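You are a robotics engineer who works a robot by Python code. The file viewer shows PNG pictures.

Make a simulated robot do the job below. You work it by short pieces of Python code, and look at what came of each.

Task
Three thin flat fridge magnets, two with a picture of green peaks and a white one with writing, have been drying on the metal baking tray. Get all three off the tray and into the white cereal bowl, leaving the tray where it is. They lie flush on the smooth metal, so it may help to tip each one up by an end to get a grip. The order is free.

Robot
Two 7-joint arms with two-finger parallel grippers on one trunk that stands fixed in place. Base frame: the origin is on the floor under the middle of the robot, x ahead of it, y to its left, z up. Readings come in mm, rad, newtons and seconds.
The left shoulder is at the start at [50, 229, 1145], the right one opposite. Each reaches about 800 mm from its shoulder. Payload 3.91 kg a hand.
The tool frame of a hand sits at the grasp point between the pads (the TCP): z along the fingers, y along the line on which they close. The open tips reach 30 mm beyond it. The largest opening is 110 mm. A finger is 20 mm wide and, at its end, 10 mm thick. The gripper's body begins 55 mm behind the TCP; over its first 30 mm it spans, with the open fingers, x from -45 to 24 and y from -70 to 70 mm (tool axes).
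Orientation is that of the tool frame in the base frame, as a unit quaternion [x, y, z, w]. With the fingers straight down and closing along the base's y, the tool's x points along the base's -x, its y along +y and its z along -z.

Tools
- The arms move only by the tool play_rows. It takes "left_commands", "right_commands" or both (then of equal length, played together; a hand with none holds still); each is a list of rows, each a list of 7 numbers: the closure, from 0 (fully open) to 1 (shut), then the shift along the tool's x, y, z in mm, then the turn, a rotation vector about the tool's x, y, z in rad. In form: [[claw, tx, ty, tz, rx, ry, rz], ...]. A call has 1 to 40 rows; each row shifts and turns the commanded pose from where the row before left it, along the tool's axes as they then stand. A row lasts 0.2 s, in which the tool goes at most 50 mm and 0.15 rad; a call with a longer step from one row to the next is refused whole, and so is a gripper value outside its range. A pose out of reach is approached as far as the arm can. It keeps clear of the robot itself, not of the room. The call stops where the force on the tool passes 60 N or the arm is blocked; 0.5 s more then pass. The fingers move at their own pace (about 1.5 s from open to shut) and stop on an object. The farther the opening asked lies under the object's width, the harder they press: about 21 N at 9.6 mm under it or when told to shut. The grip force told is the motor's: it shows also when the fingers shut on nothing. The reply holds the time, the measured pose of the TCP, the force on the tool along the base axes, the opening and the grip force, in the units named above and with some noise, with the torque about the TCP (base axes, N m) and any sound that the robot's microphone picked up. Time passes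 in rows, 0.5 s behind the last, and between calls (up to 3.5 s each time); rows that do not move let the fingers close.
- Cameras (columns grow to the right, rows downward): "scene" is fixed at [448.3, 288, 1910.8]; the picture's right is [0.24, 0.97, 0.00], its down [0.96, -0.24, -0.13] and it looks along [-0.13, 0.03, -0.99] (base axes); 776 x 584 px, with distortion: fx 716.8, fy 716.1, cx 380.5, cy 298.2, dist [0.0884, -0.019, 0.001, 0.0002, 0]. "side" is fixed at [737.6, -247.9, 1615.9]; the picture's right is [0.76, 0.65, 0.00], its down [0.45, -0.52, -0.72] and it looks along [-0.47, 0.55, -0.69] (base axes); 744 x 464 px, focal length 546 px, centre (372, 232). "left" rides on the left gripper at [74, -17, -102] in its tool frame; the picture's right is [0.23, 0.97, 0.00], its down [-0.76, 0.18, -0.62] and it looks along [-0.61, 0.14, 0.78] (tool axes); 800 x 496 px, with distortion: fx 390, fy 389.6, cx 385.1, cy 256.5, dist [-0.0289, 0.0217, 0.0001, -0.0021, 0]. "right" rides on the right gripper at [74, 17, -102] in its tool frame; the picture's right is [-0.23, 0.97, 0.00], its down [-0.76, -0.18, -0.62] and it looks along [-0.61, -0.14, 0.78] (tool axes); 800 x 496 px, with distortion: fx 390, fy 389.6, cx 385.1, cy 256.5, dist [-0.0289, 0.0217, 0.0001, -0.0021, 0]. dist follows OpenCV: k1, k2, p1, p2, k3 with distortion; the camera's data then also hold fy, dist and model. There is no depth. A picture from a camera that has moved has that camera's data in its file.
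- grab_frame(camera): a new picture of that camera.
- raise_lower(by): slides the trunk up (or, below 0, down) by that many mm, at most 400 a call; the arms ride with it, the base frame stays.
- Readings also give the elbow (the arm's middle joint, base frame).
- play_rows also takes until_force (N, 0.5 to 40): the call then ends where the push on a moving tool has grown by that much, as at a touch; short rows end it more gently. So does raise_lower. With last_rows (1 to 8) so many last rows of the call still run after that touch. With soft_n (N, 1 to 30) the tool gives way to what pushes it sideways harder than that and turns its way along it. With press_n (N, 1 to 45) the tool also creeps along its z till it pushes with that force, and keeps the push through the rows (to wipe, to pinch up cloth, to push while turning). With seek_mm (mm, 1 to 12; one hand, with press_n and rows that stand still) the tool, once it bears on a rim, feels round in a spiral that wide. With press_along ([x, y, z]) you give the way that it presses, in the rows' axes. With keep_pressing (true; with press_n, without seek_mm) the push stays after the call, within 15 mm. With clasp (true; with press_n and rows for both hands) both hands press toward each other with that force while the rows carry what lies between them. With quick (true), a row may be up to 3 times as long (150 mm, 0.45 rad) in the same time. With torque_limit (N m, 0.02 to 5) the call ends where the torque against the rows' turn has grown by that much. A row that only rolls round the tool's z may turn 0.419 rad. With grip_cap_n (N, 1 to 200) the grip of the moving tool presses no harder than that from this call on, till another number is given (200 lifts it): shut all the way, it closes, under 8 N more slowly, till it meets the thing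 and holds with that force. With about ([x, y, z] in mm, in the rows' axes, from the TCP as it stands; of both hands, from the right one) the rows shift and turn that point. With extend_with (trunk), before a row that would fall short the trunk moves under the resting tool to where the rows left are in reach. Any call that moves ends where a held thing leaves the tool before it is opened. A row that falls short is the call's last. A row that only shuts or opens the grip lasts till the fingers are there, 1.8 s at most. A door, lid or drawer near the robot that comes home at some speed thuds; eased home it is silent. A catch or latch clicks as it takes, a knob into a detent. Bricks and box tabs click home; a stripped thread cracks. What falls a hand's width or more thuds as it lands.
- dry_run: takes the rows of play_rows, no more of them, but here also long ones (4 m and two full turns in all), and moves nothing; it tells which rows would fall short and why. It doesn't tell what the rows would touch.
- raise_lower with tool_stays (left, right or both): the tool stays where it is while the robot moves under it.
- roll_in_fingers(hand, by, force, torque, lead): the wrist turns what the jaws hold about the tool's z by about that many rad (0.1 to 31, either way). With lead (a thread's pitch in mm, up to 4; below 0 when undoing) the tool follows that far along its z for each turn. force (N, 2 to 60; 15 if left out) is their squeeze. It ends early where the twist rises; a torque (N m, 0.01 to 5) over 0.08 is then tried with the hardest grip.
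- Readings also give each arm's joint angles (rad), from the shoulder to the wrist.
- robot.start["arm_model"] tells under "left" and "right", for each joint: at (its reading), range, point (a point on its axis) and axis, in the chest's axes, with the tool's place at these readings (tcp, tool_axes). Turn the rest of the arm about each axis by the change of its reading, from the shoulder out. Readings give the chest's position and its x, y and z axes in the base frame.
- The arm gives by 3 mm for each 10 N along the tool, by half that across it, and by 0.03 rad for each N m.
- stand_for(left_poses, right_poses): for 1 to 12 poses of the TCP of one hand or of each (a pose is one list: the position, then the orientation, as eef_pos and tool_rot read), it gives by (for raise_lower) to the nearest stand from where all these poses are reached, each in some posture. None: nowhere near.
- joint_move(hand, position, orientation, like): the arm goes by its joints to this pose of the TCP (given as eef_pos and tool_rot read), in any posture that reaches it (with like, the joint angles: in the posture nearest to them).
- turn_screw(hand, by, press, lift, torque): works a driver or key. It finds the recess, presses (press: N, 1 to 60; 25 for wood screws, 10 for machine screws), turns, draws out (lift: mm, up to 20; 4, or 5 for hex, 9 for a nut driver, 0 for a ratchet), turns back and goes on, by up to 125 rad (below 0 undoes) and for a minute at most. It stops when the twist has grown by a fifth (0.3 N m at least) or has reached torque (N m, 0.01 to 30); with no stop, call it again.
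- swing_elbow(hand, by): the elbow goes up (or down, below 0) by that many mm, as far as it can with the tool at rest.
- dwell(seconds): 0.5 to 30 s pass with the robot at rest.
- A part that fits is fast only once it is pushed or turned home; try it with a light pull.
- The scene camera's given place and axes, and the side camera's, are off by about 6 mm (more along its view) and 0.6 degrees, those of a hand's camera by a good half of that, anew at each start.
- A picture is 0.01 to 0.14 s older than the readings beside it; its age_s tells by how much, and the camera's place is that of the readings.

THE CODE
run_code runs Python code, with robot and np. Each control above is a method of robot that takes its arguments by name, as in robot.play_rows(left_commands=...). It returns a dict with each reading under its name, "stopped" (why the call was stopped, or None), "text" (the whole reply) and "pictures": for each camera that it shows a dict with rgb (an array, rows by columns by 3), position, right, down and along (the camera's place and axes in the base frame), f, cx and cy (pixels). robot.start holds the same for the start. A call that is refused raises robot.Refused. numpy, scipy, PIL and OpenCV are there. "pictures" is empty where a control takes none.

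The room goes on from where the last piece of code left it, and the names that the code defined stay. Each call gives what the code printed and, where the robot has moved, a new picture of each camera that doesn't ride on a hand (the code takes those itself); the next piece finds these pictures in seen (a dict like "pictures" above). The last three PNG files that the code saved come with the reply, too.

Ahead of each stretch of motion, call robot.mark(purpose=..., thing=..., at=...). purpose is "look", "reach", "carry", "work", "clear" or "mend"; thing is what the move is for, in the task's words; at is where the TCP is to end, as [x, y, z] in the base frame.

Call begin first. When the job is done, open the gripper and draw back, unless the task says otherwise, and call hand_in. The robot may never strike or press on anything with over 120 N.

Request:
begin()

```text
The code runs in /workdir/runs/start0.
time_s: 0.0
left_eef_pos: [275.8, 407.5, 1206.9]
left_tool_rot: [0.0, 1.0, -0.001, 0.0]
left_force: [0.1, -0.3, -0.7]
left_wrist_torque: [0.0, 0.01, -0.03]
left_grip_width: 110.2
left_grip_force: 0.0
left_joint angles: [0.377, 2.028, 0.185, 1.922, 2.211, -1.92, 0.422]
left_elbow: [15.8, 505.5, 1282.6]
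right_eef_pos: [350.4, 28.8, 1201.1]
right_tool_rot: [-0.001, 1.0, 0.0, 0.0]
right_force: [-0.4, 0.8, 0.3]
right_wrist_torque: [-0.01, 0.03, -0.01]
right_grip_width: 109.9
right_grip_force: 0.1
right_joint angles: [1.991, 0.126, -1.246, 1.538, -1.138, 1.93, -1.58]
right_elbow: [325.9, -249.3, 1276.8]
trunk travel left (down, up): [-365.0, 138.0]
chest position: [0.2, 0.6, 1145.4]
chest axes: [[1.0, 0.0002, 0.0], [-0.0002, 1.0, 0.0], [0.0, 0.0, 1.0]]
at 0 s; pictures: scene, side
```

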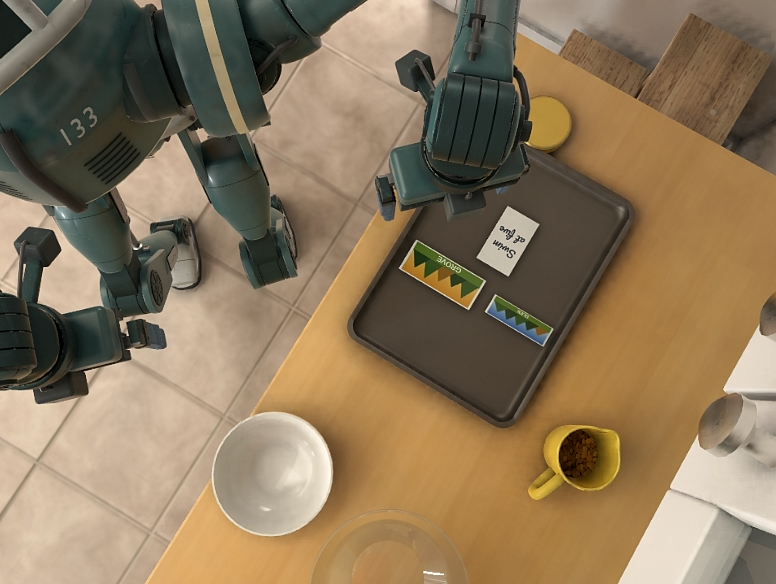

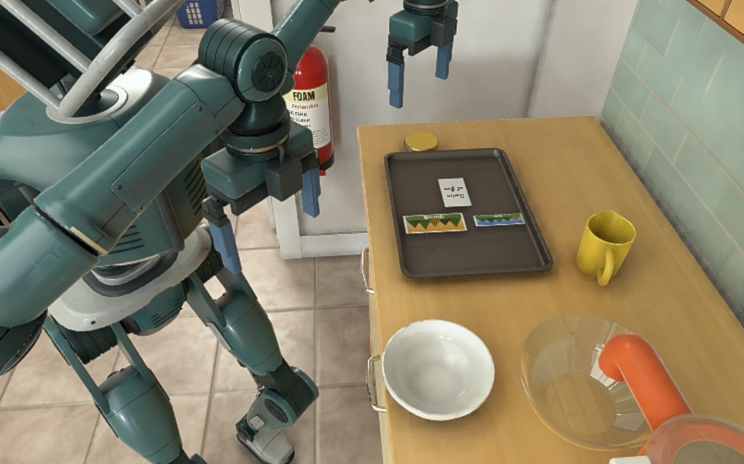

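```python
import cv2, json
from PIL import Image
print(robot.start.keys())
print(robot.start['text'])
print(robot.start['arm_model'])
P=robot.start['pictures']
for k,v in P.items():
    print(k,{a:b for a,b in v.items() if a!='rgb'})
def crop(pic,box,s,name):
    im=Image.fromarray(pic['rgb']).crop(box)
    im=im.resize((int(im.width*s),int(im.height*s)),Image.BICUBIC); im.save(name)
crop(P['scene'],(380,180,600,380),5,'a.png')
crop(P['side'],(380,140,570,290),6,'b.png')
```

```text
dict_keys(['stopped', 'text', 'time_s', 'left_eef_pos', 'left_tool_rot', 'left_force', 'left_wrist_torque', 'left_grip_width', 'left_grip_force', 'left_joint angles', 'left_elbow', 'right_eef_pos', 'right_tool_rot', 'right_force', 'right_wrist_torque', 'right_grip_width', 'right_grip_force', 'right_joint angles', 'right_elbow', 'trunk travel left (down, up)', 'chest position', 'chest axes', 'pictures', 'arm_model'])
time_s: 0.0
left_eef_pos: [275.8, 407.5, 1206.9]
left_tool_rot: [0.0, 1.0, -0.001, 0.0]
left_force: [0.1, -0.3, -0.7]
left_wrist_torque: [0.0, 0.01, -0.03]
left_grip_width: 110.2
left_grip_force: 0.0
left_joint angles: [0.377, 2.028, 0.185, 1.922, 2.211, -1.92, 0.422]
left_elbow: [15.8, 505.5, 1282.6]
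right_eef_pos: [350.4, 28.8, 1201.1]
right_tool_rot: [-0.001, 1.0, 0.0, 0.0]
right_force: [-0.4, 0.8, 0.3]
right_wrist_torque: [-0.01, 0.03, -0.01]
right_grip_width: 109.9
right_grip_force: 0.1
right_joint angles: [1.991, 0.126, -1.246, 1.538, -1.138, 1.93, -1.58]
right_elbow: [325.9, -249.3, 1276.8]
trunk travel left (down, up): [-365.0, 138.0]
chest position: [0.2, 0.6, 1145.4]
chest axes: [[1.0, 0.0002, 0.0], [-0.0002, 1.0, 0.0], [0.0, 0.0, 1.0]]
{'left': {'at': [0.37647, 2.0272, 0.18518, 1.92126, 2.21186, -1.92073, 0.42185], 'range': [[-1.15192, 2.96706], [-0.40143, 2.56563], [-2.56563, 2.56563], [0.03491, 2.51327], [-2.86234, 2.86234], [-2.00713, 2.00713], [-3.00197, 3.00197]], 'point': [[50.0, 164.6, 0.0], [50.0, 229.0, 0.0], [34.9, 312.5, 38.1], [16.8, 505.6, 137.4], [101.9, 485.1, 181.5], [276.8, 406.6, 251.5], [276.8, 406.6, 196.5]], 'axis': [[0.0, -1.0, 0.0], [0.93, 0.0, 0.3676], [0.162, -0.8976, -0.4099], [0.4955, 0.4332, -0.7529], [-0.8571, 0.3843, -0.343], [-0.4091, -0.9125, 0.0], [-0.0002, 0.0, 1.0]], 'slides': [False, False, False, False, False, False, False], 'tcp': [276.8, 406.6, 61.5], 'tool_axes': [[-1.0, -0.0004, -0.0002], [-0.0004, 1.0, 0.0], [0.0002, 0.0, -1.0]]}, 'right': {'at': [1.99055, 0.12479, -1.24582, 1.53746, -1.13743, 1.93103, -1.57987], 'range': [[-1.15192, 2.96706], [-0.40143, 2.56563], [-2.56563, 2.56563], [0.03491, 2.51327], [-2.86234, 2.86234], [-2.00713, 2.00713], [-3.00197, 3.00197]], 'point': [[50.0, -164.6, 0.0], [50.0, -229.0, 0.0], [134.3, -240.6, 37.6], [330.4, -248.8, 132.1], [349.3, -162.1, 173.9], [350.9, 28.8, 245.9], [350.9, 28.8, 190.9]], 'axis': [[0.0, -1.0, 0.0], [0.4075, 0.0, -0.9132], [0.9061, -0.1245, 0.4044], [-0.4225, -0.3167, 0.8492], [0.0079, 0.9356, 0.3529], [-1.0, 0.0084, 0.0002], [-0.0002, 0.0005, -1.0]], 'slides':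 [False, False, False, False, False, False, False], 'tcp': [350.9, 28.9, 55.9], 'tool_axes': [[-1.0, -0.0006, 0.0002], [-0.0006, 1.0, 0.0005], [-0.0002, 0.0005, -1.0]]}}
scene {'position': array([ 448.3,  288. , 1910.8]), 'right': array([0.2396, 0.9709, 0.    ]), 'down': array([ 0.9627, -0.2376, -0.1295]), 'along': array([-0.1257,  0.031 , -0.9916]), 'f': 716.8, 'cx': 380.5, 'cy': 298.2, 'fy': 716.1, 'dist': array([ 0.0884, -0.019 ,  0.001 ,  0.0002,  0.    ]), 'model': 'radial', 'age_s': 0.025}
right {'position': array([ 277.1,   45.2, 1302.1]), 'right': array([0.2262, 0.974 , 0.0016]), 'down': array([ 0.7628, -0.1782,  0.6217]), 'along': array([ 0.6059, -0.1393, -0.7832]), 'f': 390.0, 'cx': 385.1, 'cy': 256.5, 'fy': 389.6, 'dist': array([-0.0289,  0.0217,  0.0001, -0.0021,  0.    ]), 'model': 'radial', 'age_s': 0.034}
left {'position': array([ 201.5,  389.5, 1309.5]), 'right': array([-2.285e-01,  9.735e-01, -5.000e-04]), 'down': array([0.761 , 0.179 , 0.6236]), 'along': array([ 0.6073,  0.1421, -0.7816]), 'f': 390.0, 'cx': 385.1, 'cy': 256.5, 'fy': 389.6, 'dist': array([-0.0289,  0.0217,  0.0001, -0.0021,  0.    ]), 'model': 'radial', 'age_s': 0.039}
side {'position': array([ 737.6, -247.9, 1615.9]), 'right': array([0.7589, 0.6512, 0.    ]), 'down': array([ 0.4488, -0.5231, -0.7245]), 'along': array([-0.4718,  0.5499, -0.6892]), 'f': 546.3, 'cx': 372.0, 'cy': 232.0, 'age_s': 0.033}
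at 0 s; pictures: a.png, b.png
```

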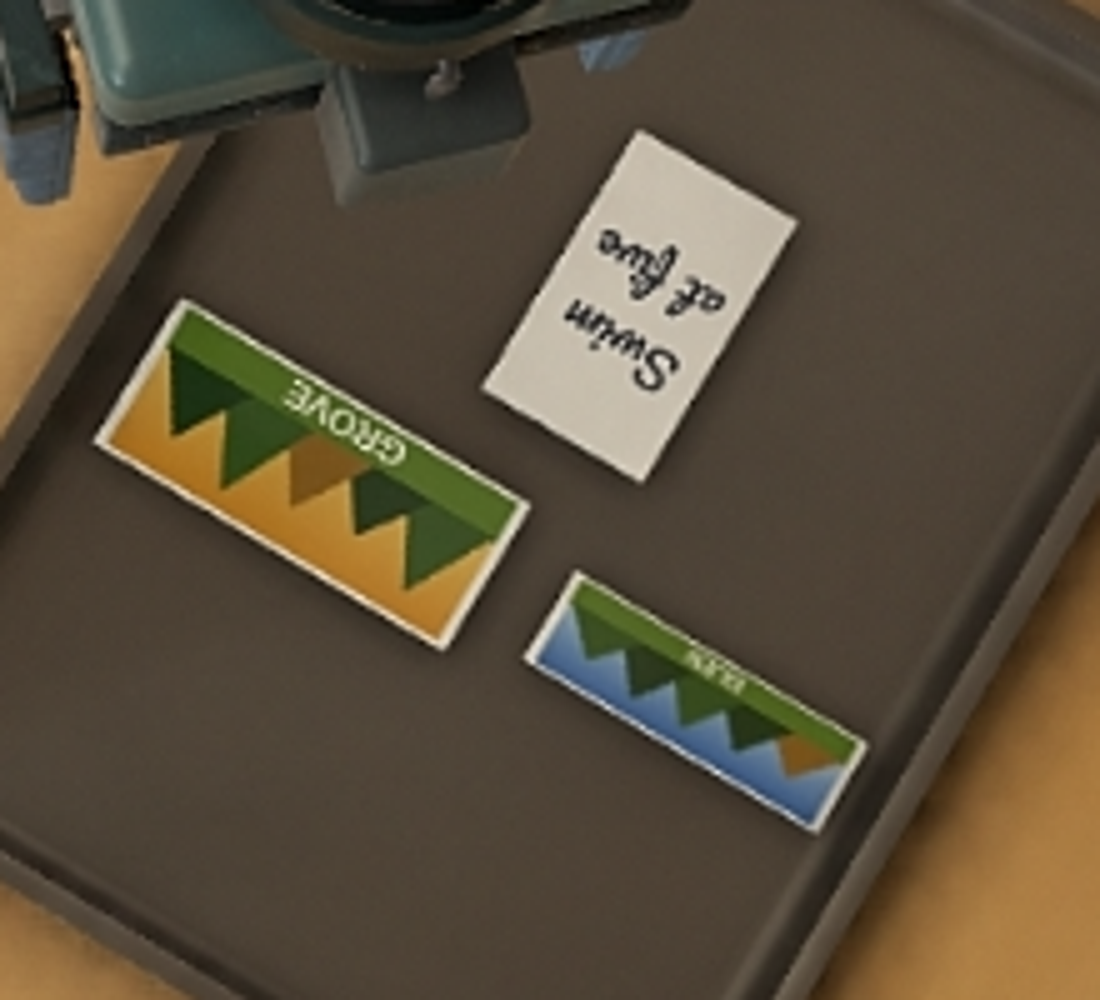

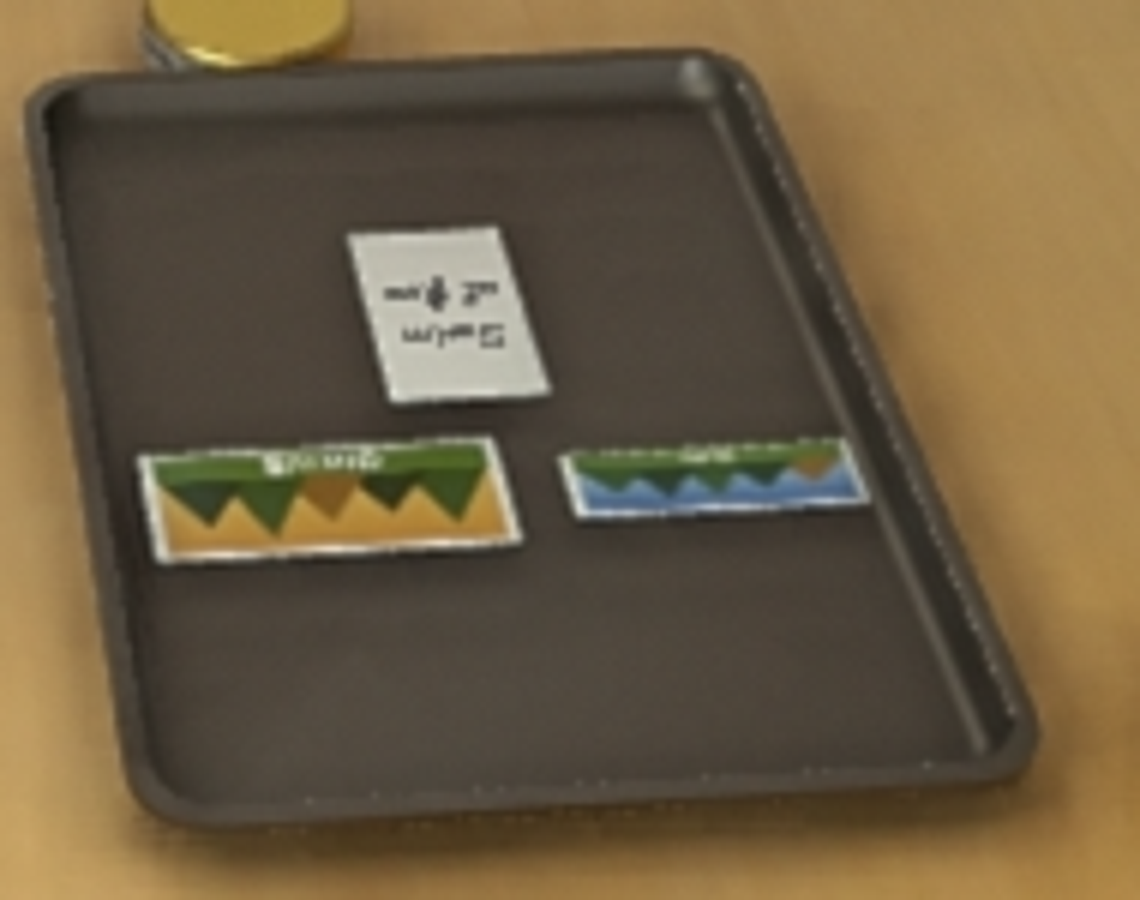

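```python
from scipy.spatial.transform import Rotation as Rot
np.set_printoptions(precision=2,suppress=True,linewidth=150)
def ray(pic,uv):
    K=np.array([[pic['f'],0,pic['cx']],[0,pic.get('fy',pic['f']),pic['cy']],[0,0,1.]])
    d=np.array(pic.get('dist',np.zeros(5)),float)
    x,y=cv2.undistortPoints(np.array([[uv]],float),K,d)[0,0]
    v=x*np.array(pic['right'])+y*np.array(pic['down'])+np.array(pic['along'])
    return np.array(pic['position'],float),v/np.linalg.norm(v)
def proj(pic,p):
    K=np.array([[pic['f'],0,pic['cx']],[0,pic.get('fy',pic['f']),pic['cy']],[0,0,1.]])
    d=np.array(pic.get('dist',np.zeros(5)),float)
    Rm=np.array([pic['right'],pic['down'],pic['along']])
    q=(np.atleast_2d(p)-pic['position'])@Rm.T
    return cv2.projectPoints(q.astype(float),np.zeros(3),np.zeros(3),K,d)[0][:,0]
def onz(pic,uv,z):
    o,v=ray(pic,uv); return o+v*(z-o[2])/v[2]
def tri(*obs):
    A=np.zeros((3,3));b=np.zeros(3);rs=[]
    for pic,uv in obs:
        o,v=ray(pic,uv);M=np.eye(3)-np.outer(v,v);A+=M;b+=M@o;rs.append((o,M))
    p=np.linalg.solve(A,b)
    return p,[round(float(np.linalg.norm(M@(p-o))),1) for o,M in rs]
sc=lambda x,y:(380+x/5-.5,180+y/5-.5)
sd=lambda x,y:(380+x/6-.5,140+y/6-.5)
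C={'grove':([(184,298),(531,503),(444,651),(93,440)],[(137,454),(495,435),(523,542),(160,563)]),
'white':([(639,128),(799,219),(641,484),(482,388)],[(347,235),(497,226),(552,394),(391,403)]),
'glen':([(577,570),(868,743),(817,833),(524,657)],[(558,454),(843,437),(874,504),(579,520)])}
for k,(a,b) in C.items():
    for u,v in zip(a,b):
        print(k,*tri((P['scene'],sc(*u)),(P['side'],sd(*v))))
Image.fromarray(P['left']['rgb']).resize((1600,992),Image.BICUBIC).save('a.png')
Image.fromarray(P['right']['rgb']).resize((1600,992),Image.BICUBIC).save('b.png')
```

```text
grove [256.24 393.42 902.46] [7.4, 7.4]
grove [339.31 474.65 904.07] [9.0, 9.0]
grove [373.81 440.15 901.59] [8.7, 8.7]
grove [291.02 358.94 900.28] [8.9, 8.9]
white [239.83 532.64 901.89] [7.9, 7.9]
white [277.37 569.77 902.89] [8.4, 8.4]
white [341.1  506.6  901.79] [8.9, 8.9]
white [302.52 470.08 900.12] [8.2, 8.2]
glen [360.06 482.19 902.37] [8.2, 8.2]
glen [427.19 547.8  904.05] [8.4, 8.4]
glen [449.01 528.24 901.16] [9.3, 9.3]
glen [380.86 461.9  900.  ] [8.8, 8.8]
at 0 s; pictures: a.png, b.png
```

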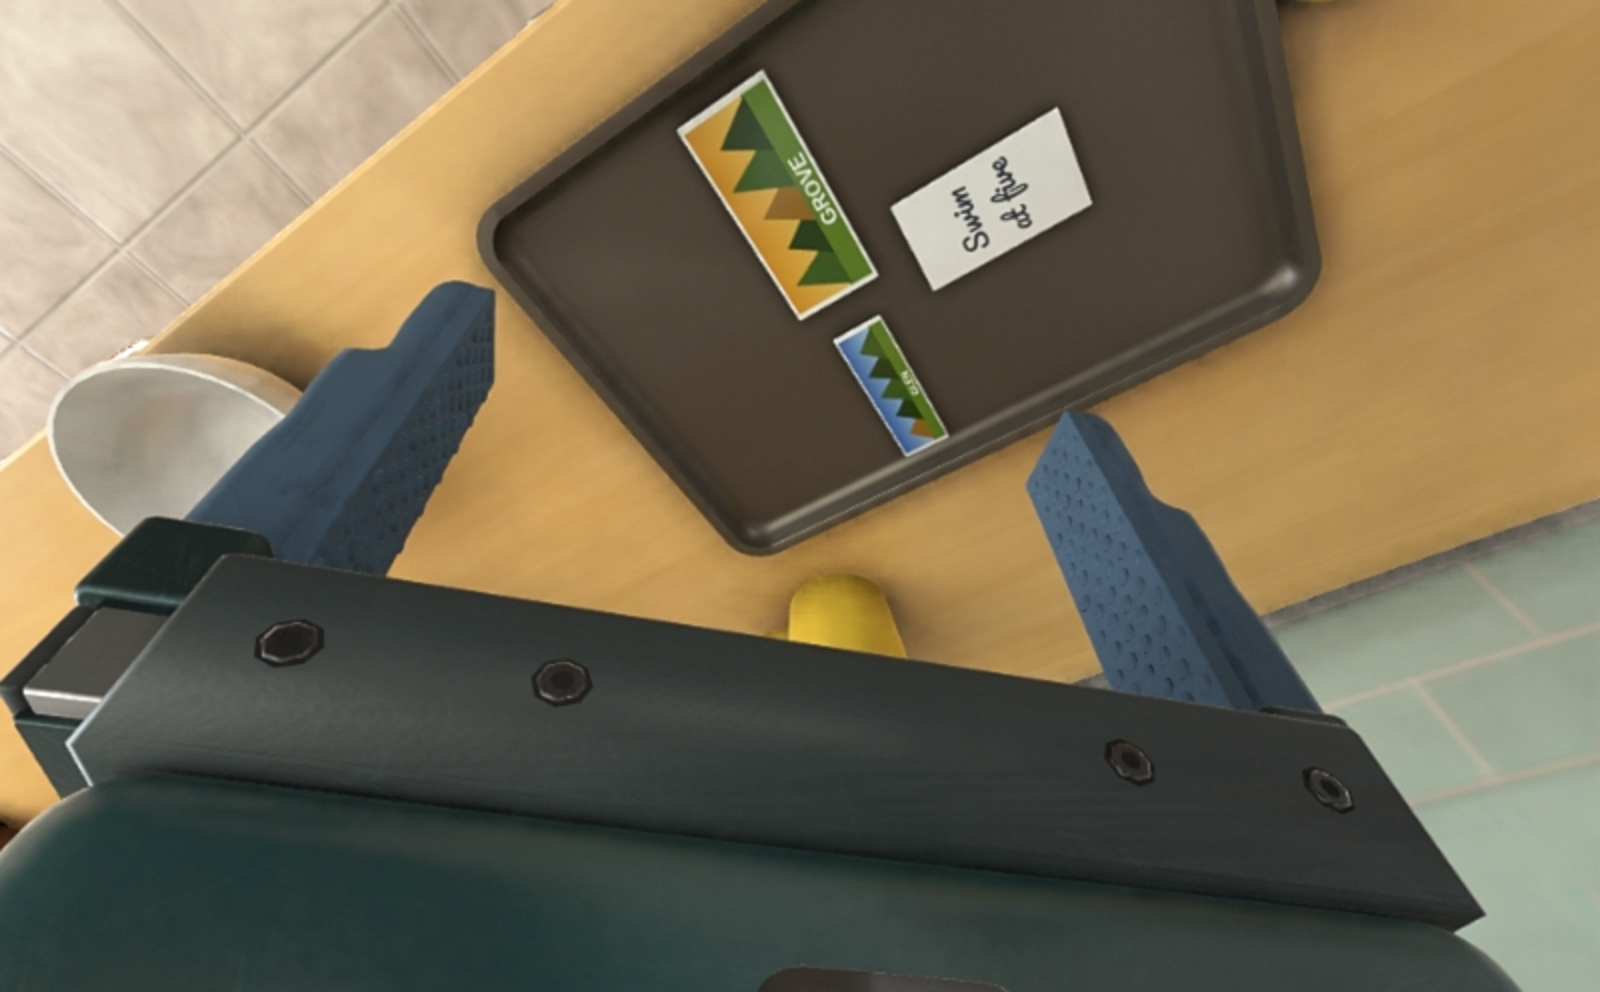

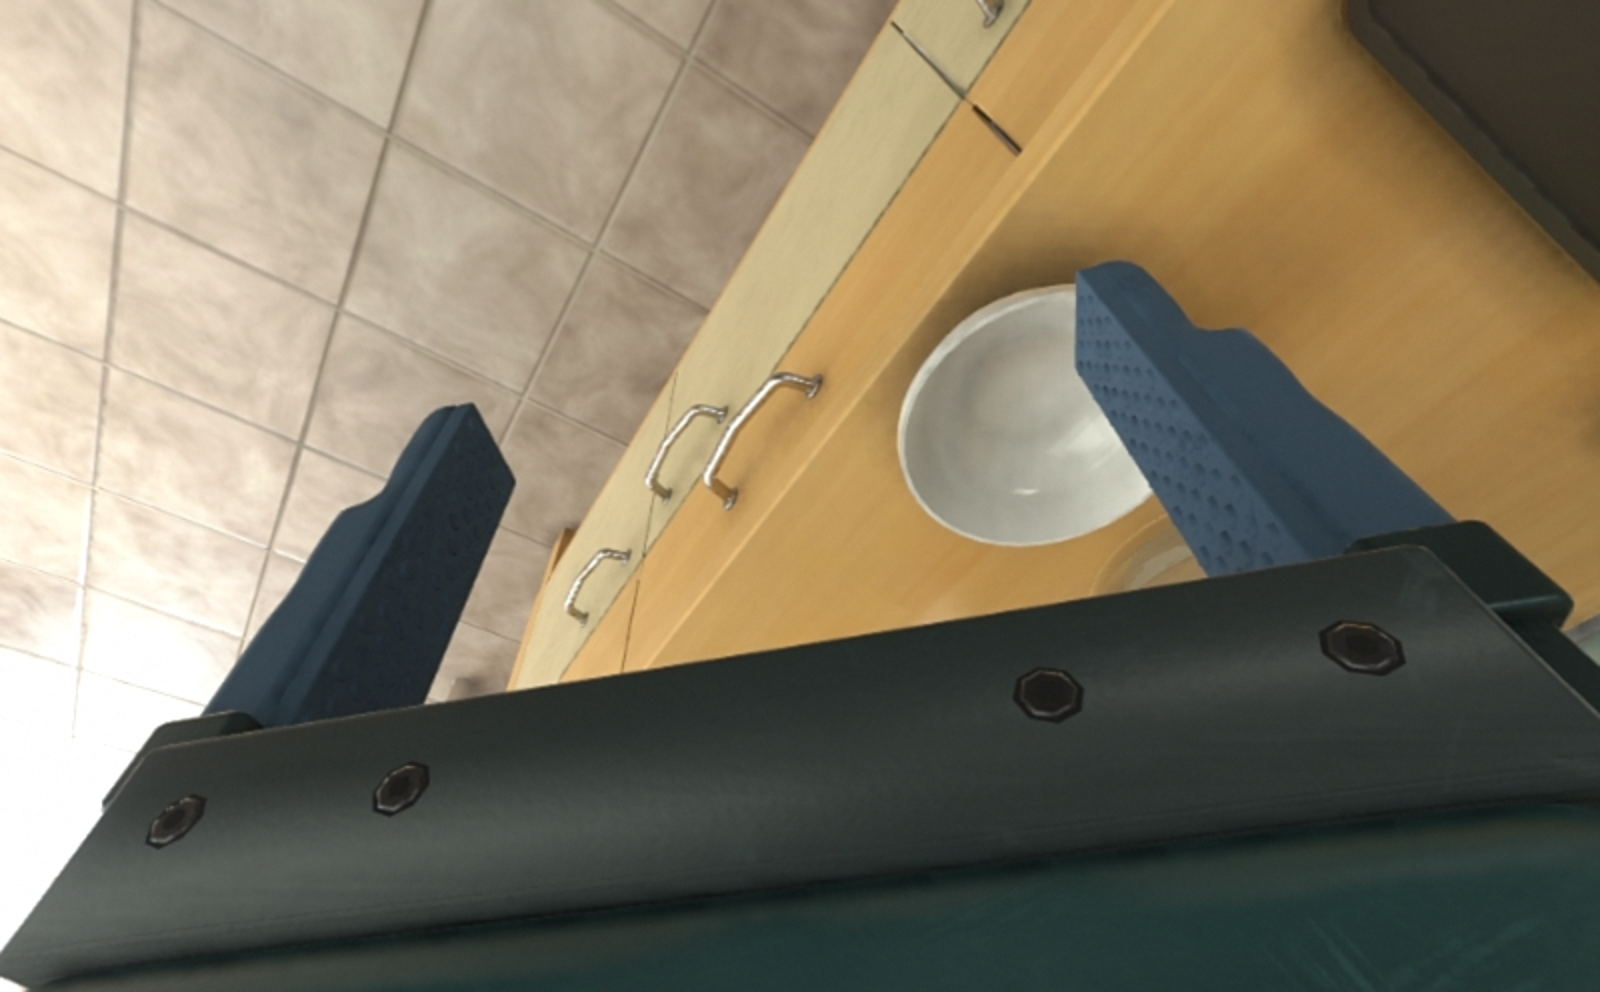

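```python
lf=lambda x,y:(x/2-.5,y/2-.5)
L={'grove':[(763,69),(879,275),(801,321),(677,131)],'white':[(1058,107),(1093,203),(934,291),(891,208)],'glen':[(879,315),(948,436),(908,457),(833,341)]}
for k,(a,b) in C.items():
    for u,v,w in zip(a,b,L[k]):
        print(k,*tri((P['scene'],sc(*u)),(P['side'],sd(*v)),(P['left'],lf(*w))),'| side+left',*tri((P['side'],sd(*v)),(P['left'],lf(*w))),'| z900',onz(P['left'],lf(*w),900))
# bowl
for z in (940,950,960,970,980):
    out=[]
    for cam,pts in (('scene',[(212,474),(272,412),(333,472),(273,536),(229,431),(316,430)]),('side',[(382,365),(432,320),(494,372),(440,420),(398,402),(478,338)]),('right',[lf(897,440),lf(1020,545),lf(1060,287),lf(950,330),lf(930,513),lf(1130,511)])):
        q=np.array([onz(P[cam],p,z)[:2] for p in pts])
        A=np.c_[2*q,np.ones(len(q))];s=np.linalg.lstsq(A,(q**2).sum(1),rcond=None)[0]
        out.append(np.r_[s[:2],np.sqrt(s[2]+s[:2]@s[:2])])
    print(z,*out)
crop(P['left'],(320,20,560,240),6,'a.png')
```

```text
grove [258.54 395.4  903.84] [10.2, 4.9, 6.1] | side+left [262.31 399.32 900.13] [1.1, 1.1] | z900 [263.17 400.09 900.  ]
grove [340.39 476.89 905.33] [11.1, 7.4, 5.3] | side+left [345.1  483.02 899.76] [0.0, 0.0] | z900 [345.03 482.98 900.  ]
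grove [375.36 442.57 903.48] [11.3, 6.7, 6.3] | side+left [380.5  448.02 898.56] [1.0, 1.0] | z900 [380.65 448.57 900.  ]
grove [293.65 360.86 902.16] [11.9, 6.1, 6.5] | side+left [298.54 364.8  898.28] [0.8, 0.8] | z900 [298.72 365.42 900.  ]
white [242.18 533.68 905.16] [10.2, 6.1, 5.7] | side+left [245.44 540.26 898.83] [1.0, 1.0] | z900 [246.   540.67 900.  ]
white [279.12 570.54 906.13] [10.2, 7.1, 4.9] | side+left [282.79 578.13 899.24] [0.5, 0.5] | z900 [282.94 578.2  900.  ]
white [342.34 508.65 903.82] [11.0, 7.3, 5.6] | side+left [347.06 515.45 897.75] [0.5, 0.5] | z900 [346.65 515.2  900.  ]
white [304.82 471.79 903.15] [10.9, 6.1, 6.5] | side+left [309.22 477.37 897.76] [1.4, 1.4] | z900 [309.66 477.99 900.  ]
glen [361.64 483.85 904.99] [10.4, 6.5, 5.6] | side+left [366.44 489.44 899.9 ] [0.9, 0.9] | z900 [367.08 490.14 900.  ]
glen [427.85 549.64 905.91] [10.0, 7.2, 4.9] | side+left [433.12 556.45 900.59] [0.4, 0.4] | z900 [433.8  557.08 900.  ]
glen [449.67 530.9  902.83] [11.4, 7.9, 6.0] | side+left [455.75 538.4  897.07] [0.8, 0.8] | z900 [454.59 538.03 900.  ]
glen [382.76 463.5  903.24] [11.3, 6.9, 6.2] | side+left [388.26 468.93 898.19] [1.1, 1.1] | z900 [388.3  469.44 900.  ]
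940 [516.14 124.88  79.1 ] [526.85 141.48  80.67] [533.89 142.71  83.61]
950 [515.44 126.56  78.29] [529.96 135.72  79.48] [526.8  140.02  81.3 ]
960 [514.74 128.24  77.47] [533.08 129.95  78.28] [519.71 137.33  78.99]
970 [514.04 129.92  76.66] [536.2  124.19  77.09] [512.62 134.63  76.68]
980 [513.35 131.6   75.84] [539.32 118.43  75.9 ] [505.53 131.94  74.37]
at 0 s; pictures: a.png
```

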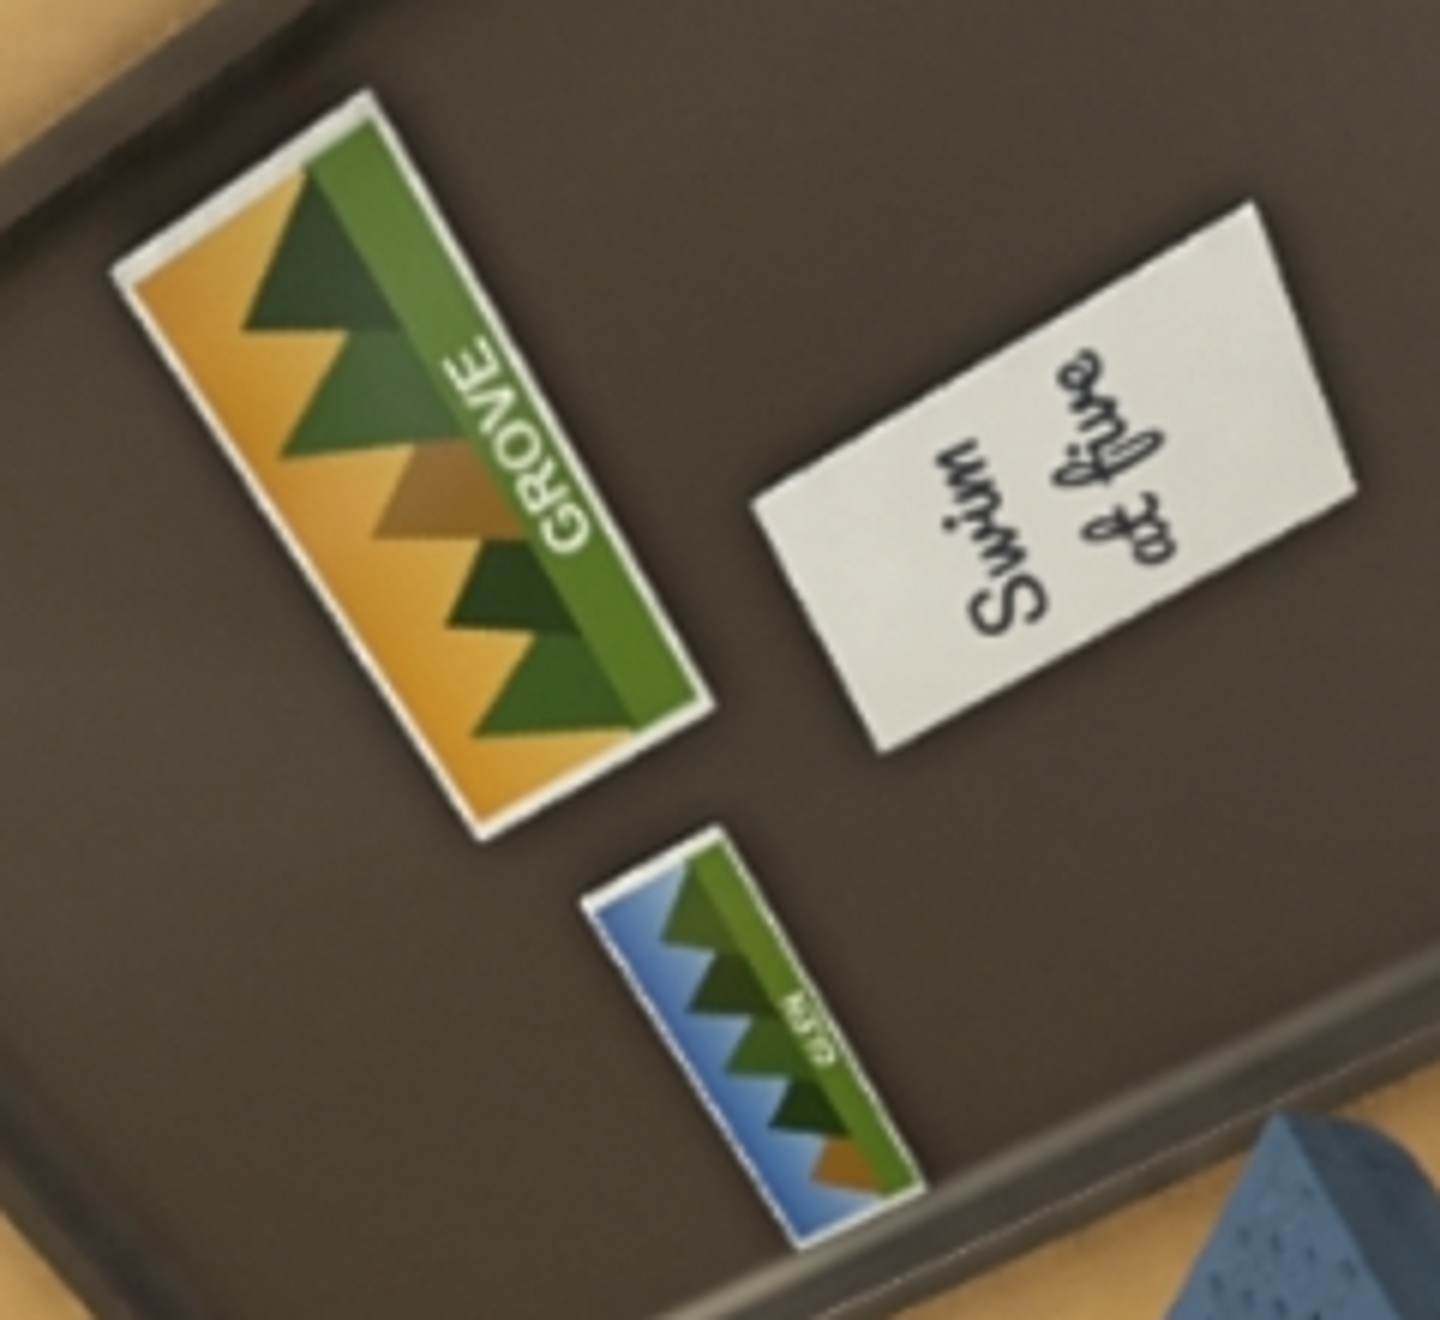

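```python
from scipy.spatial.transform import Slerp
from scipy.interpolate import CubicSpline, PchipInterpolator
def Rdown(yaw_deg,tilt_deg=0):
    # yaw: turn about base z from the start orientation; tilt about tool y
    return Rot.from_euler('z',yaw_deg,degrees=True)*Rot.from_quat([0,1,0,0])*Rot.from_euler('y',tilt_deg,degrees=True)
def cl(w): return float(np.clip(1-w/110,0,1))
def pose(r): return np.array(r['left_eef_pos'],float),Rot.from_quat(r['left_tool_rot'])
def torows(p0,R0,poses,claws):
    rows=[]
    for (p,R),c in zip(poses,claws):
        rows.append([float(c),*map(float,R0.inv().apply(p-p0)),*map(float,(R0.inv()*R).as_rotvec())]);p0,R0=p,R
    return rows
def path(p0,R0,wps,c0,c1=None,step=38,rstep=0.12):
    ps=np.array([p0]+[w[0] for w in wps],float);Rs=Rot.concatenate([R0]+[w[1] for w in wps])
    d=[max(np.linalg.norm(ps[i+1]-ps[i])/step,(Rs[i].inv()*Rs[i+1]).magnitude()/rstep,1e-3) for i in range(len(wps))]
    s=np.r_[0,np.cumsum(d)];f=PchipInterpolator(s,ps);g=Slerp(s,Rs)
    n=max(2,int(np.ceil(s[-1]))+2)
    while True:
        v=np.minimum(1,np.minimum(np.arange(1,n+1),np.arange(n,0,-1))/3.);t=np.clip(np.cumsum(v)/v.sum()*s[-1],0,s[-1])
        poses=[(f(x),g(x)) for x in t]
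        cs=np.full(n,c0) if c1 is None else c0+(c1-c0)*np.minimum(1,np.arange(1,n+1)/max(1,min(n-1,int(abs(c1-c0)*110/6))))
        rows=torows(p0,R0,poses,cs);a=np.array(rows)
        if np.linalg.norm(a[:,1:4],axis=1).max()<49 and np.linalg.norm(a[:,4:],axis=1).max()<.147: return rows
        n+=1
def show(r):
    print('t',r['time_s'],'stop',r['stopped'],'pos',r['left_eef_pos'],'q',r['left_tool_rot'],'F',r['left_force'],'T',r['left_wrist_torque'],'w',r['left_grip_width'],'gf',r['left_grip_force'])
    for l in r['text'].split('\n'):
        if not l.startswith(('left_','right_','time_s','chest axes','trunk')): print('   ',l)
M={k:np.array([onz(P['left'],lf(*w),900) for w in v]) for k,v in L.items()}
for k,q in M.items():
    e=np.roll(q,-1,0)-q
    print(k,q.mean(0),np.linalg.norm(e,axis=1),np.degrees(np.arctan2(e[:,1],e[:,0])))
last=robot.start
p0,R0=pose(last)
Rw=Rdown(-44.7);xw=Rw.apply([1,0,0])
gw=M['white'].mean(0)+xw*28;gw[2]=975
rows=path(p0,R0,[(gw,Rw)],0,cl(72));print(gw,len(rows))
print(robot.dry_run(left_commands=rows)['text'])
Rg=Rdown(45.3)
seq=[(gw,Rw),(gw-[0,0,45],Rw),(gw,Rdown(-44.7,-15)),(gw+[30,-50,70],Rdown(-44.7,-15)),(np.array([500,155,1040.]),Rdown(-44.7,-20)),(np.array([500,155,970.]),Rdown(-44.7,-20))]
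print(Rdown(0,20).apply([-1,0,0]))
print(robot.dry_run(left_commands=torows(p0,R0,seq,[0]*len(seq)))['text'])
```

```text
grove [321.89 424.26 900.  ] [116.49  49.53 116.73  49.66] [  45.36  -44.01 -134.58  135.72]
white [296.31 528.01 900.  ] [52.66 89.59 52.47 89.34] [  45.45  -44.68 -134.83  135.44]
glen [410.94 513.67 900.  ] [94.51 28.2  95.38 29.64] [  45.1   -42.49 -134.02  135.72]
[276.41 547.71 975.  ] 10
every row is in reach
[ 0.94  0.   -0.34]
every row is in reach
at 0 s; pictures: scene, side
```

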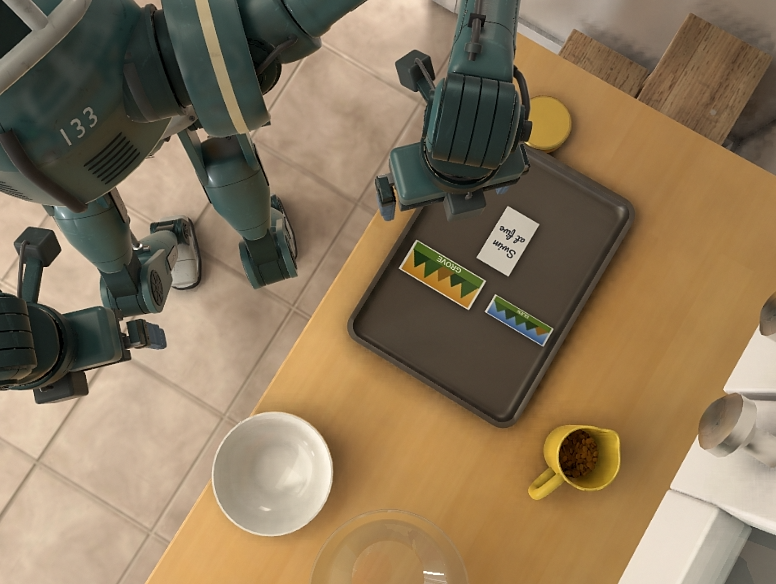

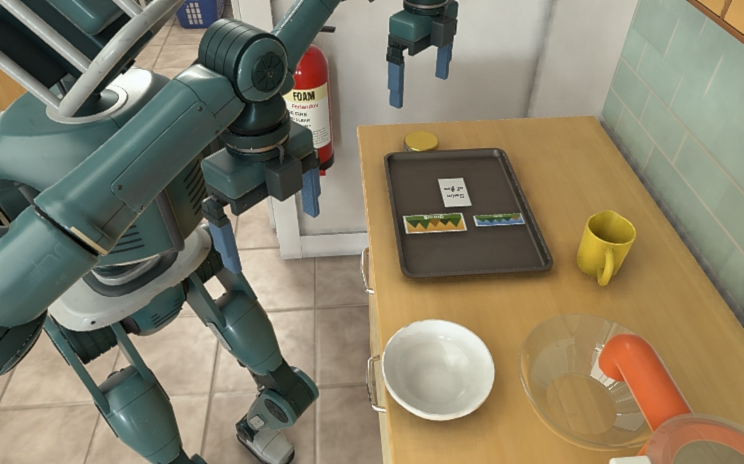

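```python
print('jar',tri((P['scene'],(546,122)),(P['side'],(421,140))))
print('jug',tri((P['scene'],(590,458)),(P['side'],(610,226))))
gw[2]=965
rows=path(p0,R0,[(gw,Rw)],0,cl(72))
robot.mark(purpose='reach',thing='white magnet with writing',at=[float(gw[0]),float(gw[1]),929.])
last=robot.play_rows(left_commands=rows);show(last)
def look(name='a.png',cam='left',s=2):
    r=robot.grab_frame(camera=cam);pic=r['pictures'][cam]
    h,w=pic['rgb'].shape[:2]
    Image.fromarray(pic['rgb']).resize((w*s,h*s),Image.BICUBIC).save(name);return pic
pw=look()
```

```text
jar (array([135.87, 614.9 , 911.24]), [6.6, 6.6])
jug (array([596.2 , 526.01, 984.3 ]), [6.9, 6.9])
t 2.5 stop None pos [278.9, 545.5, 962.9] q [0.381, 0.924, 0.001, -0.001] F [0.1, -0.3, 0.6] T [0.03, -0.02, -0.02] w 72.1 gf 0.1
    left joints allow a turn about the tool's z of: [2.094, -4.363]
    chest position: [0.2, 0.5, 1145.6]
at 2 s; pictures: scene, side, a.png
```

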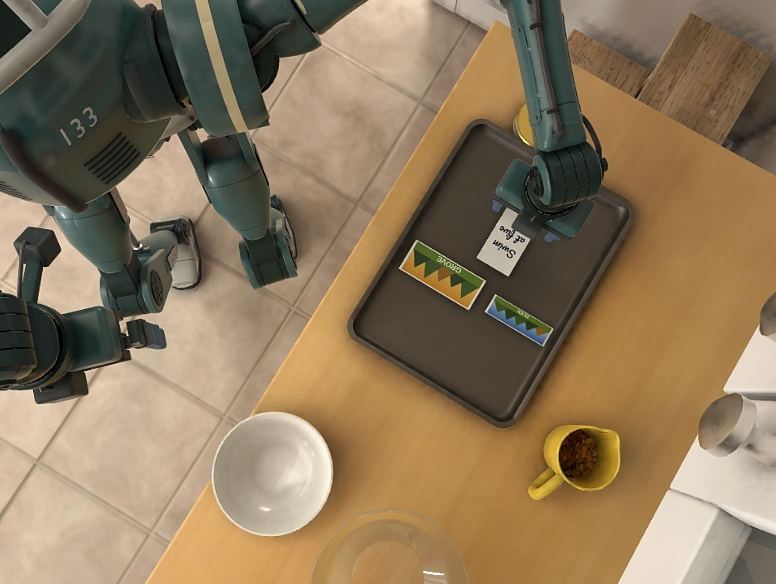

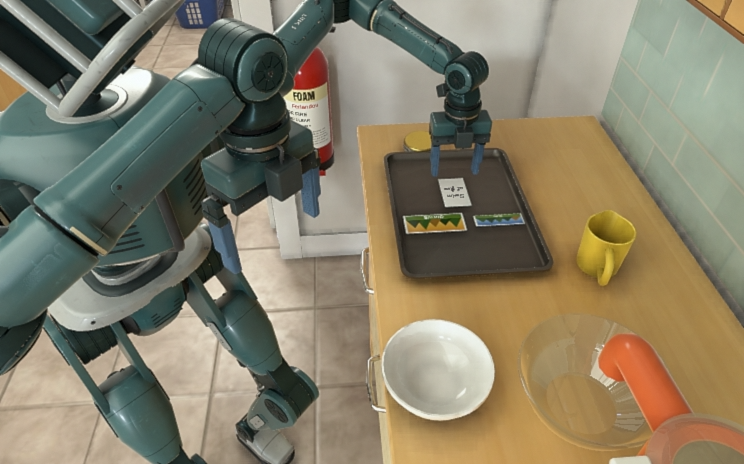

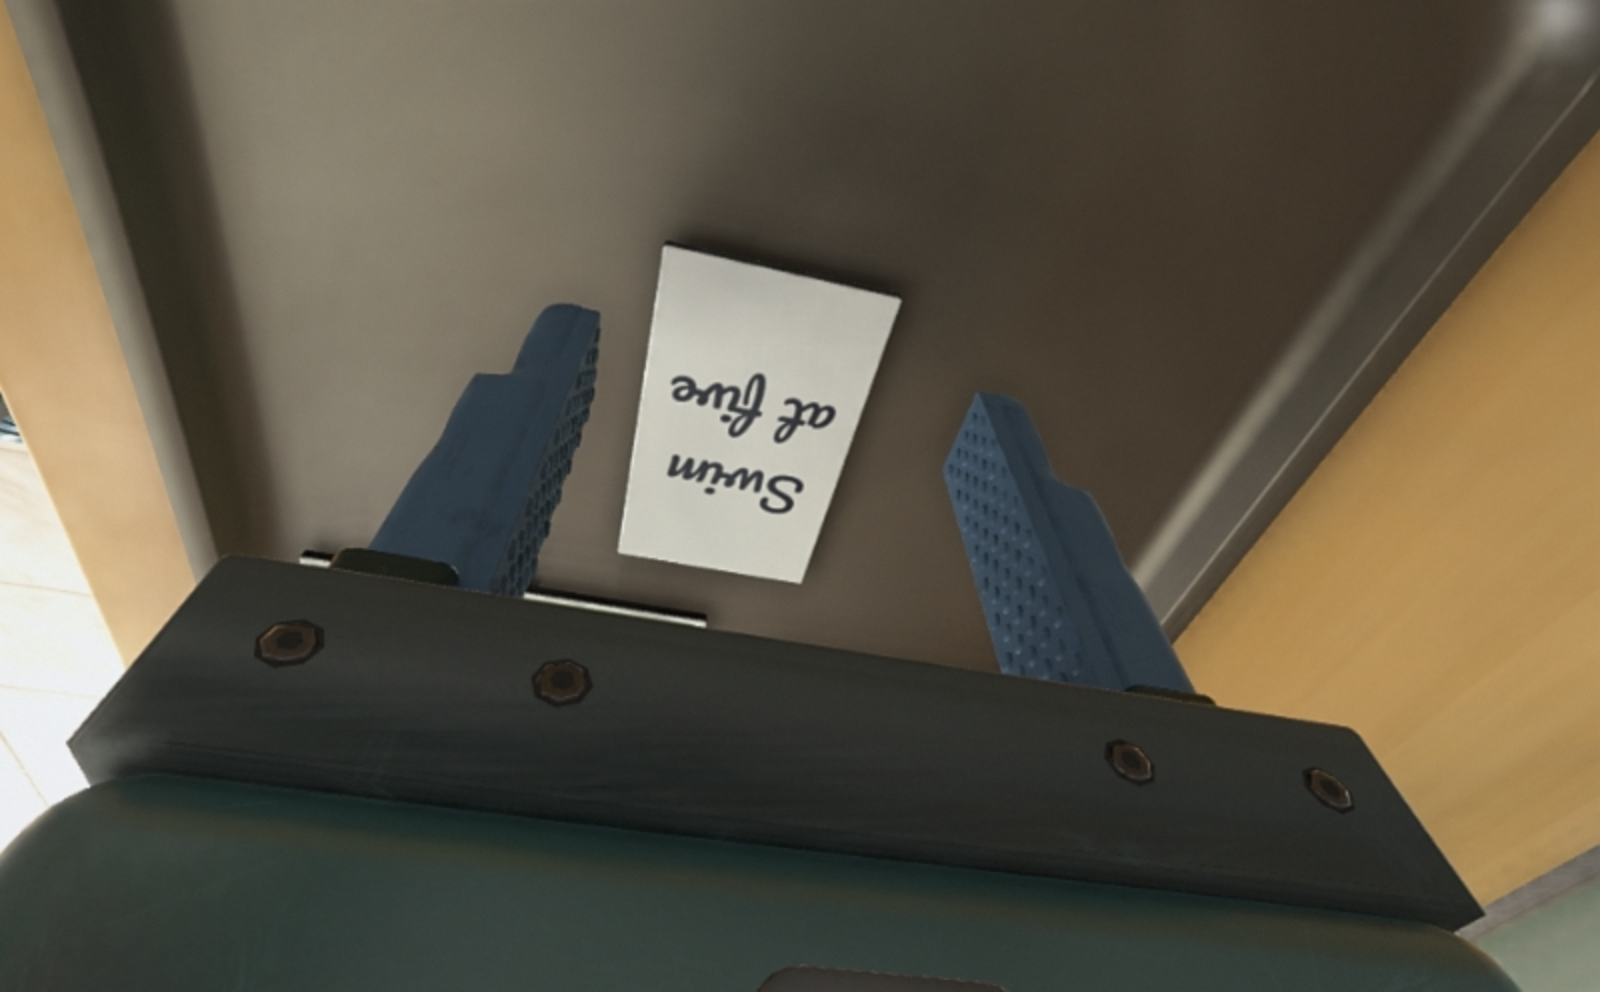

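```python
r=robot.grab_frame(camera='left');print(r['text']);pw=r['pictures']['left']
W2=[(664,246),(902,298),(801,584),(618,552)]
for a,b in zip(L['white'],W2):
    print(*tri((P['left'],lf(*a)),(pw,lf(*b))),onz(pw,lf(*b),900))
p,R=pose(last)
for z in (896,900,904):
    q=np.array([onz(pw,lf(*b),z) for b in W2]);print(z,np.linalg.norm(np.roll(q,-1,0)-q,axis=1));print(R.inv().apply(q-p))
print('cam in tool',R.inv().apply(pw['position']-p))
tips=np.array([[10,-36,30],[-10,-36,30],[10,36,30],[-10,36,30]])
print((proj(pw,p+R.apply(tips))+.5)*2)
for uv in [(599,312),(977,393),(944,468)]:
    print(R.inv().apply(onz(pw,lf(*uv),p[2]-30)-p))
crop(pw,(240,100,540,330),5,'a.png')
```

```text
taken
[246.89 538.23 907.73] [1.8, 1.8] [250.42 536.14 900.  ]
[282.24 574.61 909.34] [1.3, 1.3] [287.73 574.46 900.  ]
[345.1 513.7 906.7] [0.9, 0.9] [351.72 510.95 900.  ]
[309.08 477.12 905.89] [1.0, 1.0] [313.74 473.27 900.  ]
896 [54.76 92.32 54.78 91.38]
[[ 11.94 -26.99  66.9 ]
 [ 12.5   27.78  66.96]
 [-79.82  27.83  66.72]
 [-79.44 -26.95  66.66]]
900 [53.48 90.15 53.49 89.23]
[[ 13.44 -26.78  62.91]
 [ 13.98  26.7   62.97]
 [-76.17  26.75  62.73]
 [-75.79 -26.75  62.67]]
904 [52.19 87.98 52.2  87.08]
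[[ 14.94 -26.57  58.91]
 [ 15.47  25.62  58.97]
 [-72.51  25.66  58.74]
 [-72.15 -26.54  58.68]]
cam in tool [  75.71  -18.17 -103.12]
[[591.56 316.3 ]
 [582.4  408.97]
 [963.06 395.52]
 [927.46 476.46]]
[ 11.15 -34.77  29.99]
[11.13 38.46 30.07]
[-7.16 38.61 30.02]
at 2 s; pictures: a.png
```

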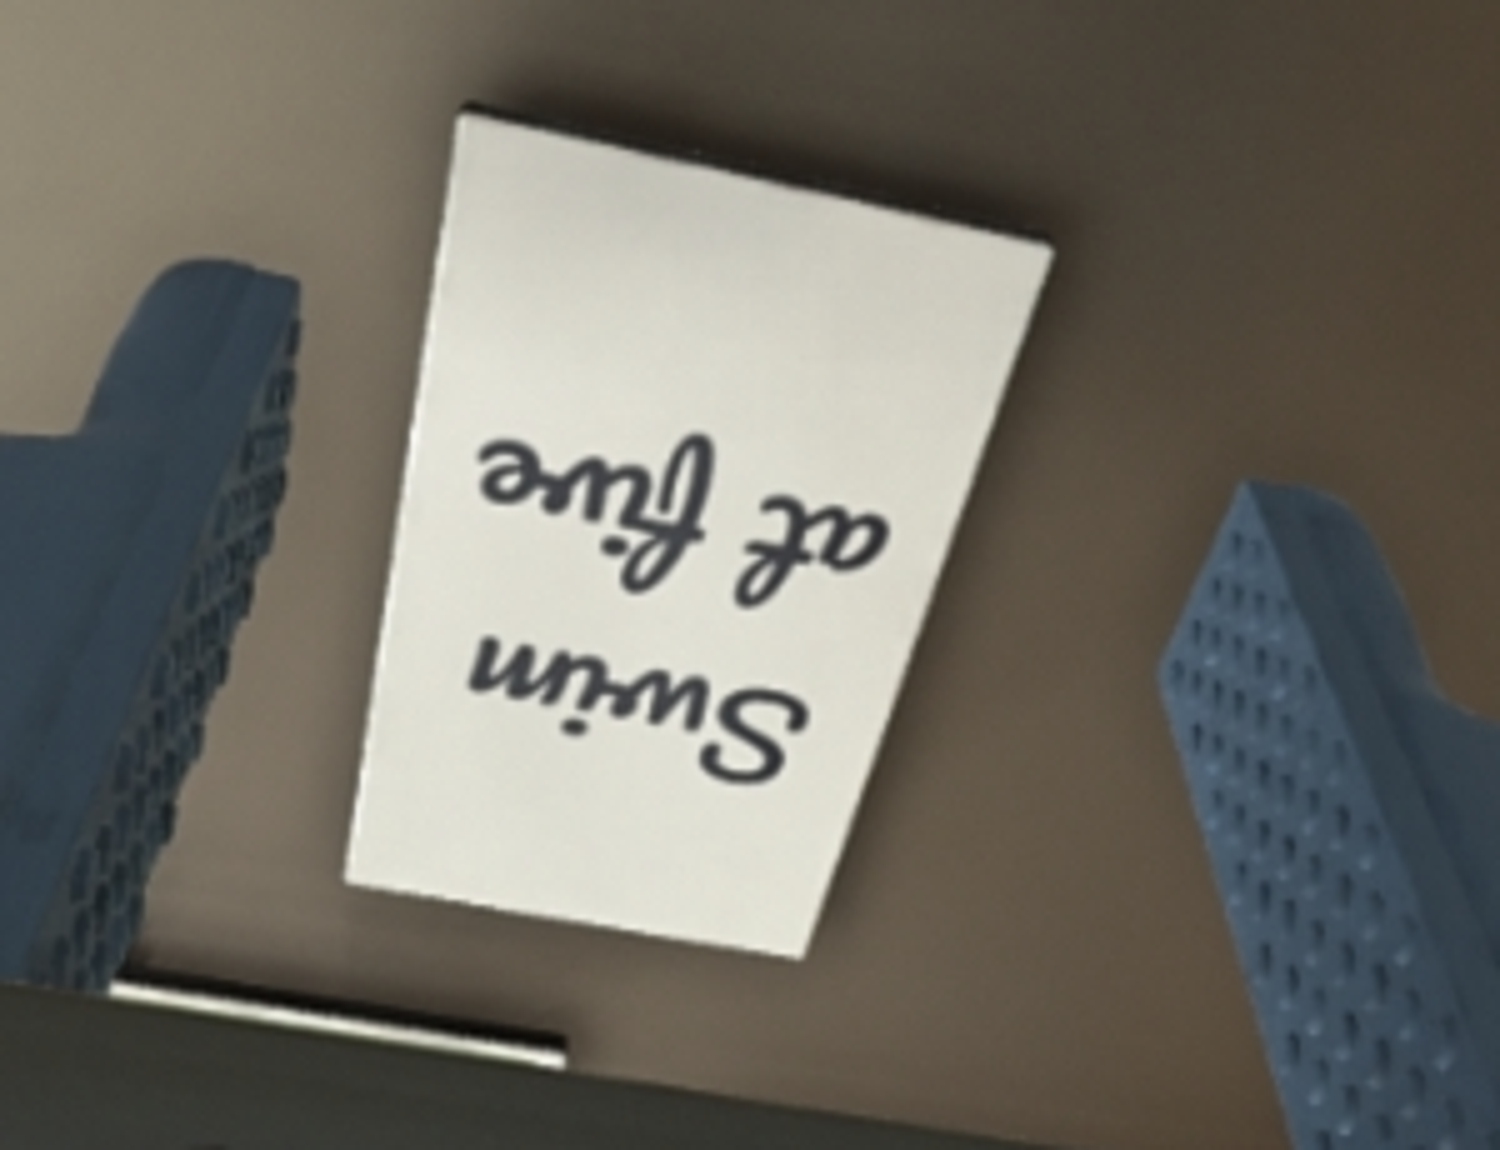

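```python
c=cl(66)
rows=[[c,0,-.55,5,0,0,0]]*4+[[c,0,0,3,0,0,0],[c,0,0,2,0,0,0]]+[[c,0,0,1,0,0,0]]*15
last=robot.play_rows(left_commands=rows,until_force=3);show(last)
pw2=look()
```

```text
t 6.0 stop stopped in row 15 (left hand): the force on the tool changed by as much as was asked; the commanded pose now lies on the row's line, as far along as the tool got pos [275.3, 544.8, 933.8] q [0.381, 0.924, 0.001, -0.001] F [-0.3, -0.1, 1.1] T [-0.04, -0.01, 0.03] w 66.2 gf 0.0
    left joints allow a turn about the tool's z of: [2.094, -3.84]
    chest position: [0.2, 0.5, 1145.6]
    stopped in row 15 (left hand): the force on the tool changed by as much as was asked; the commanded pose now lies on the row's line, as far along as the tool got
at 6 s; pictures: scene, side, a.png
```

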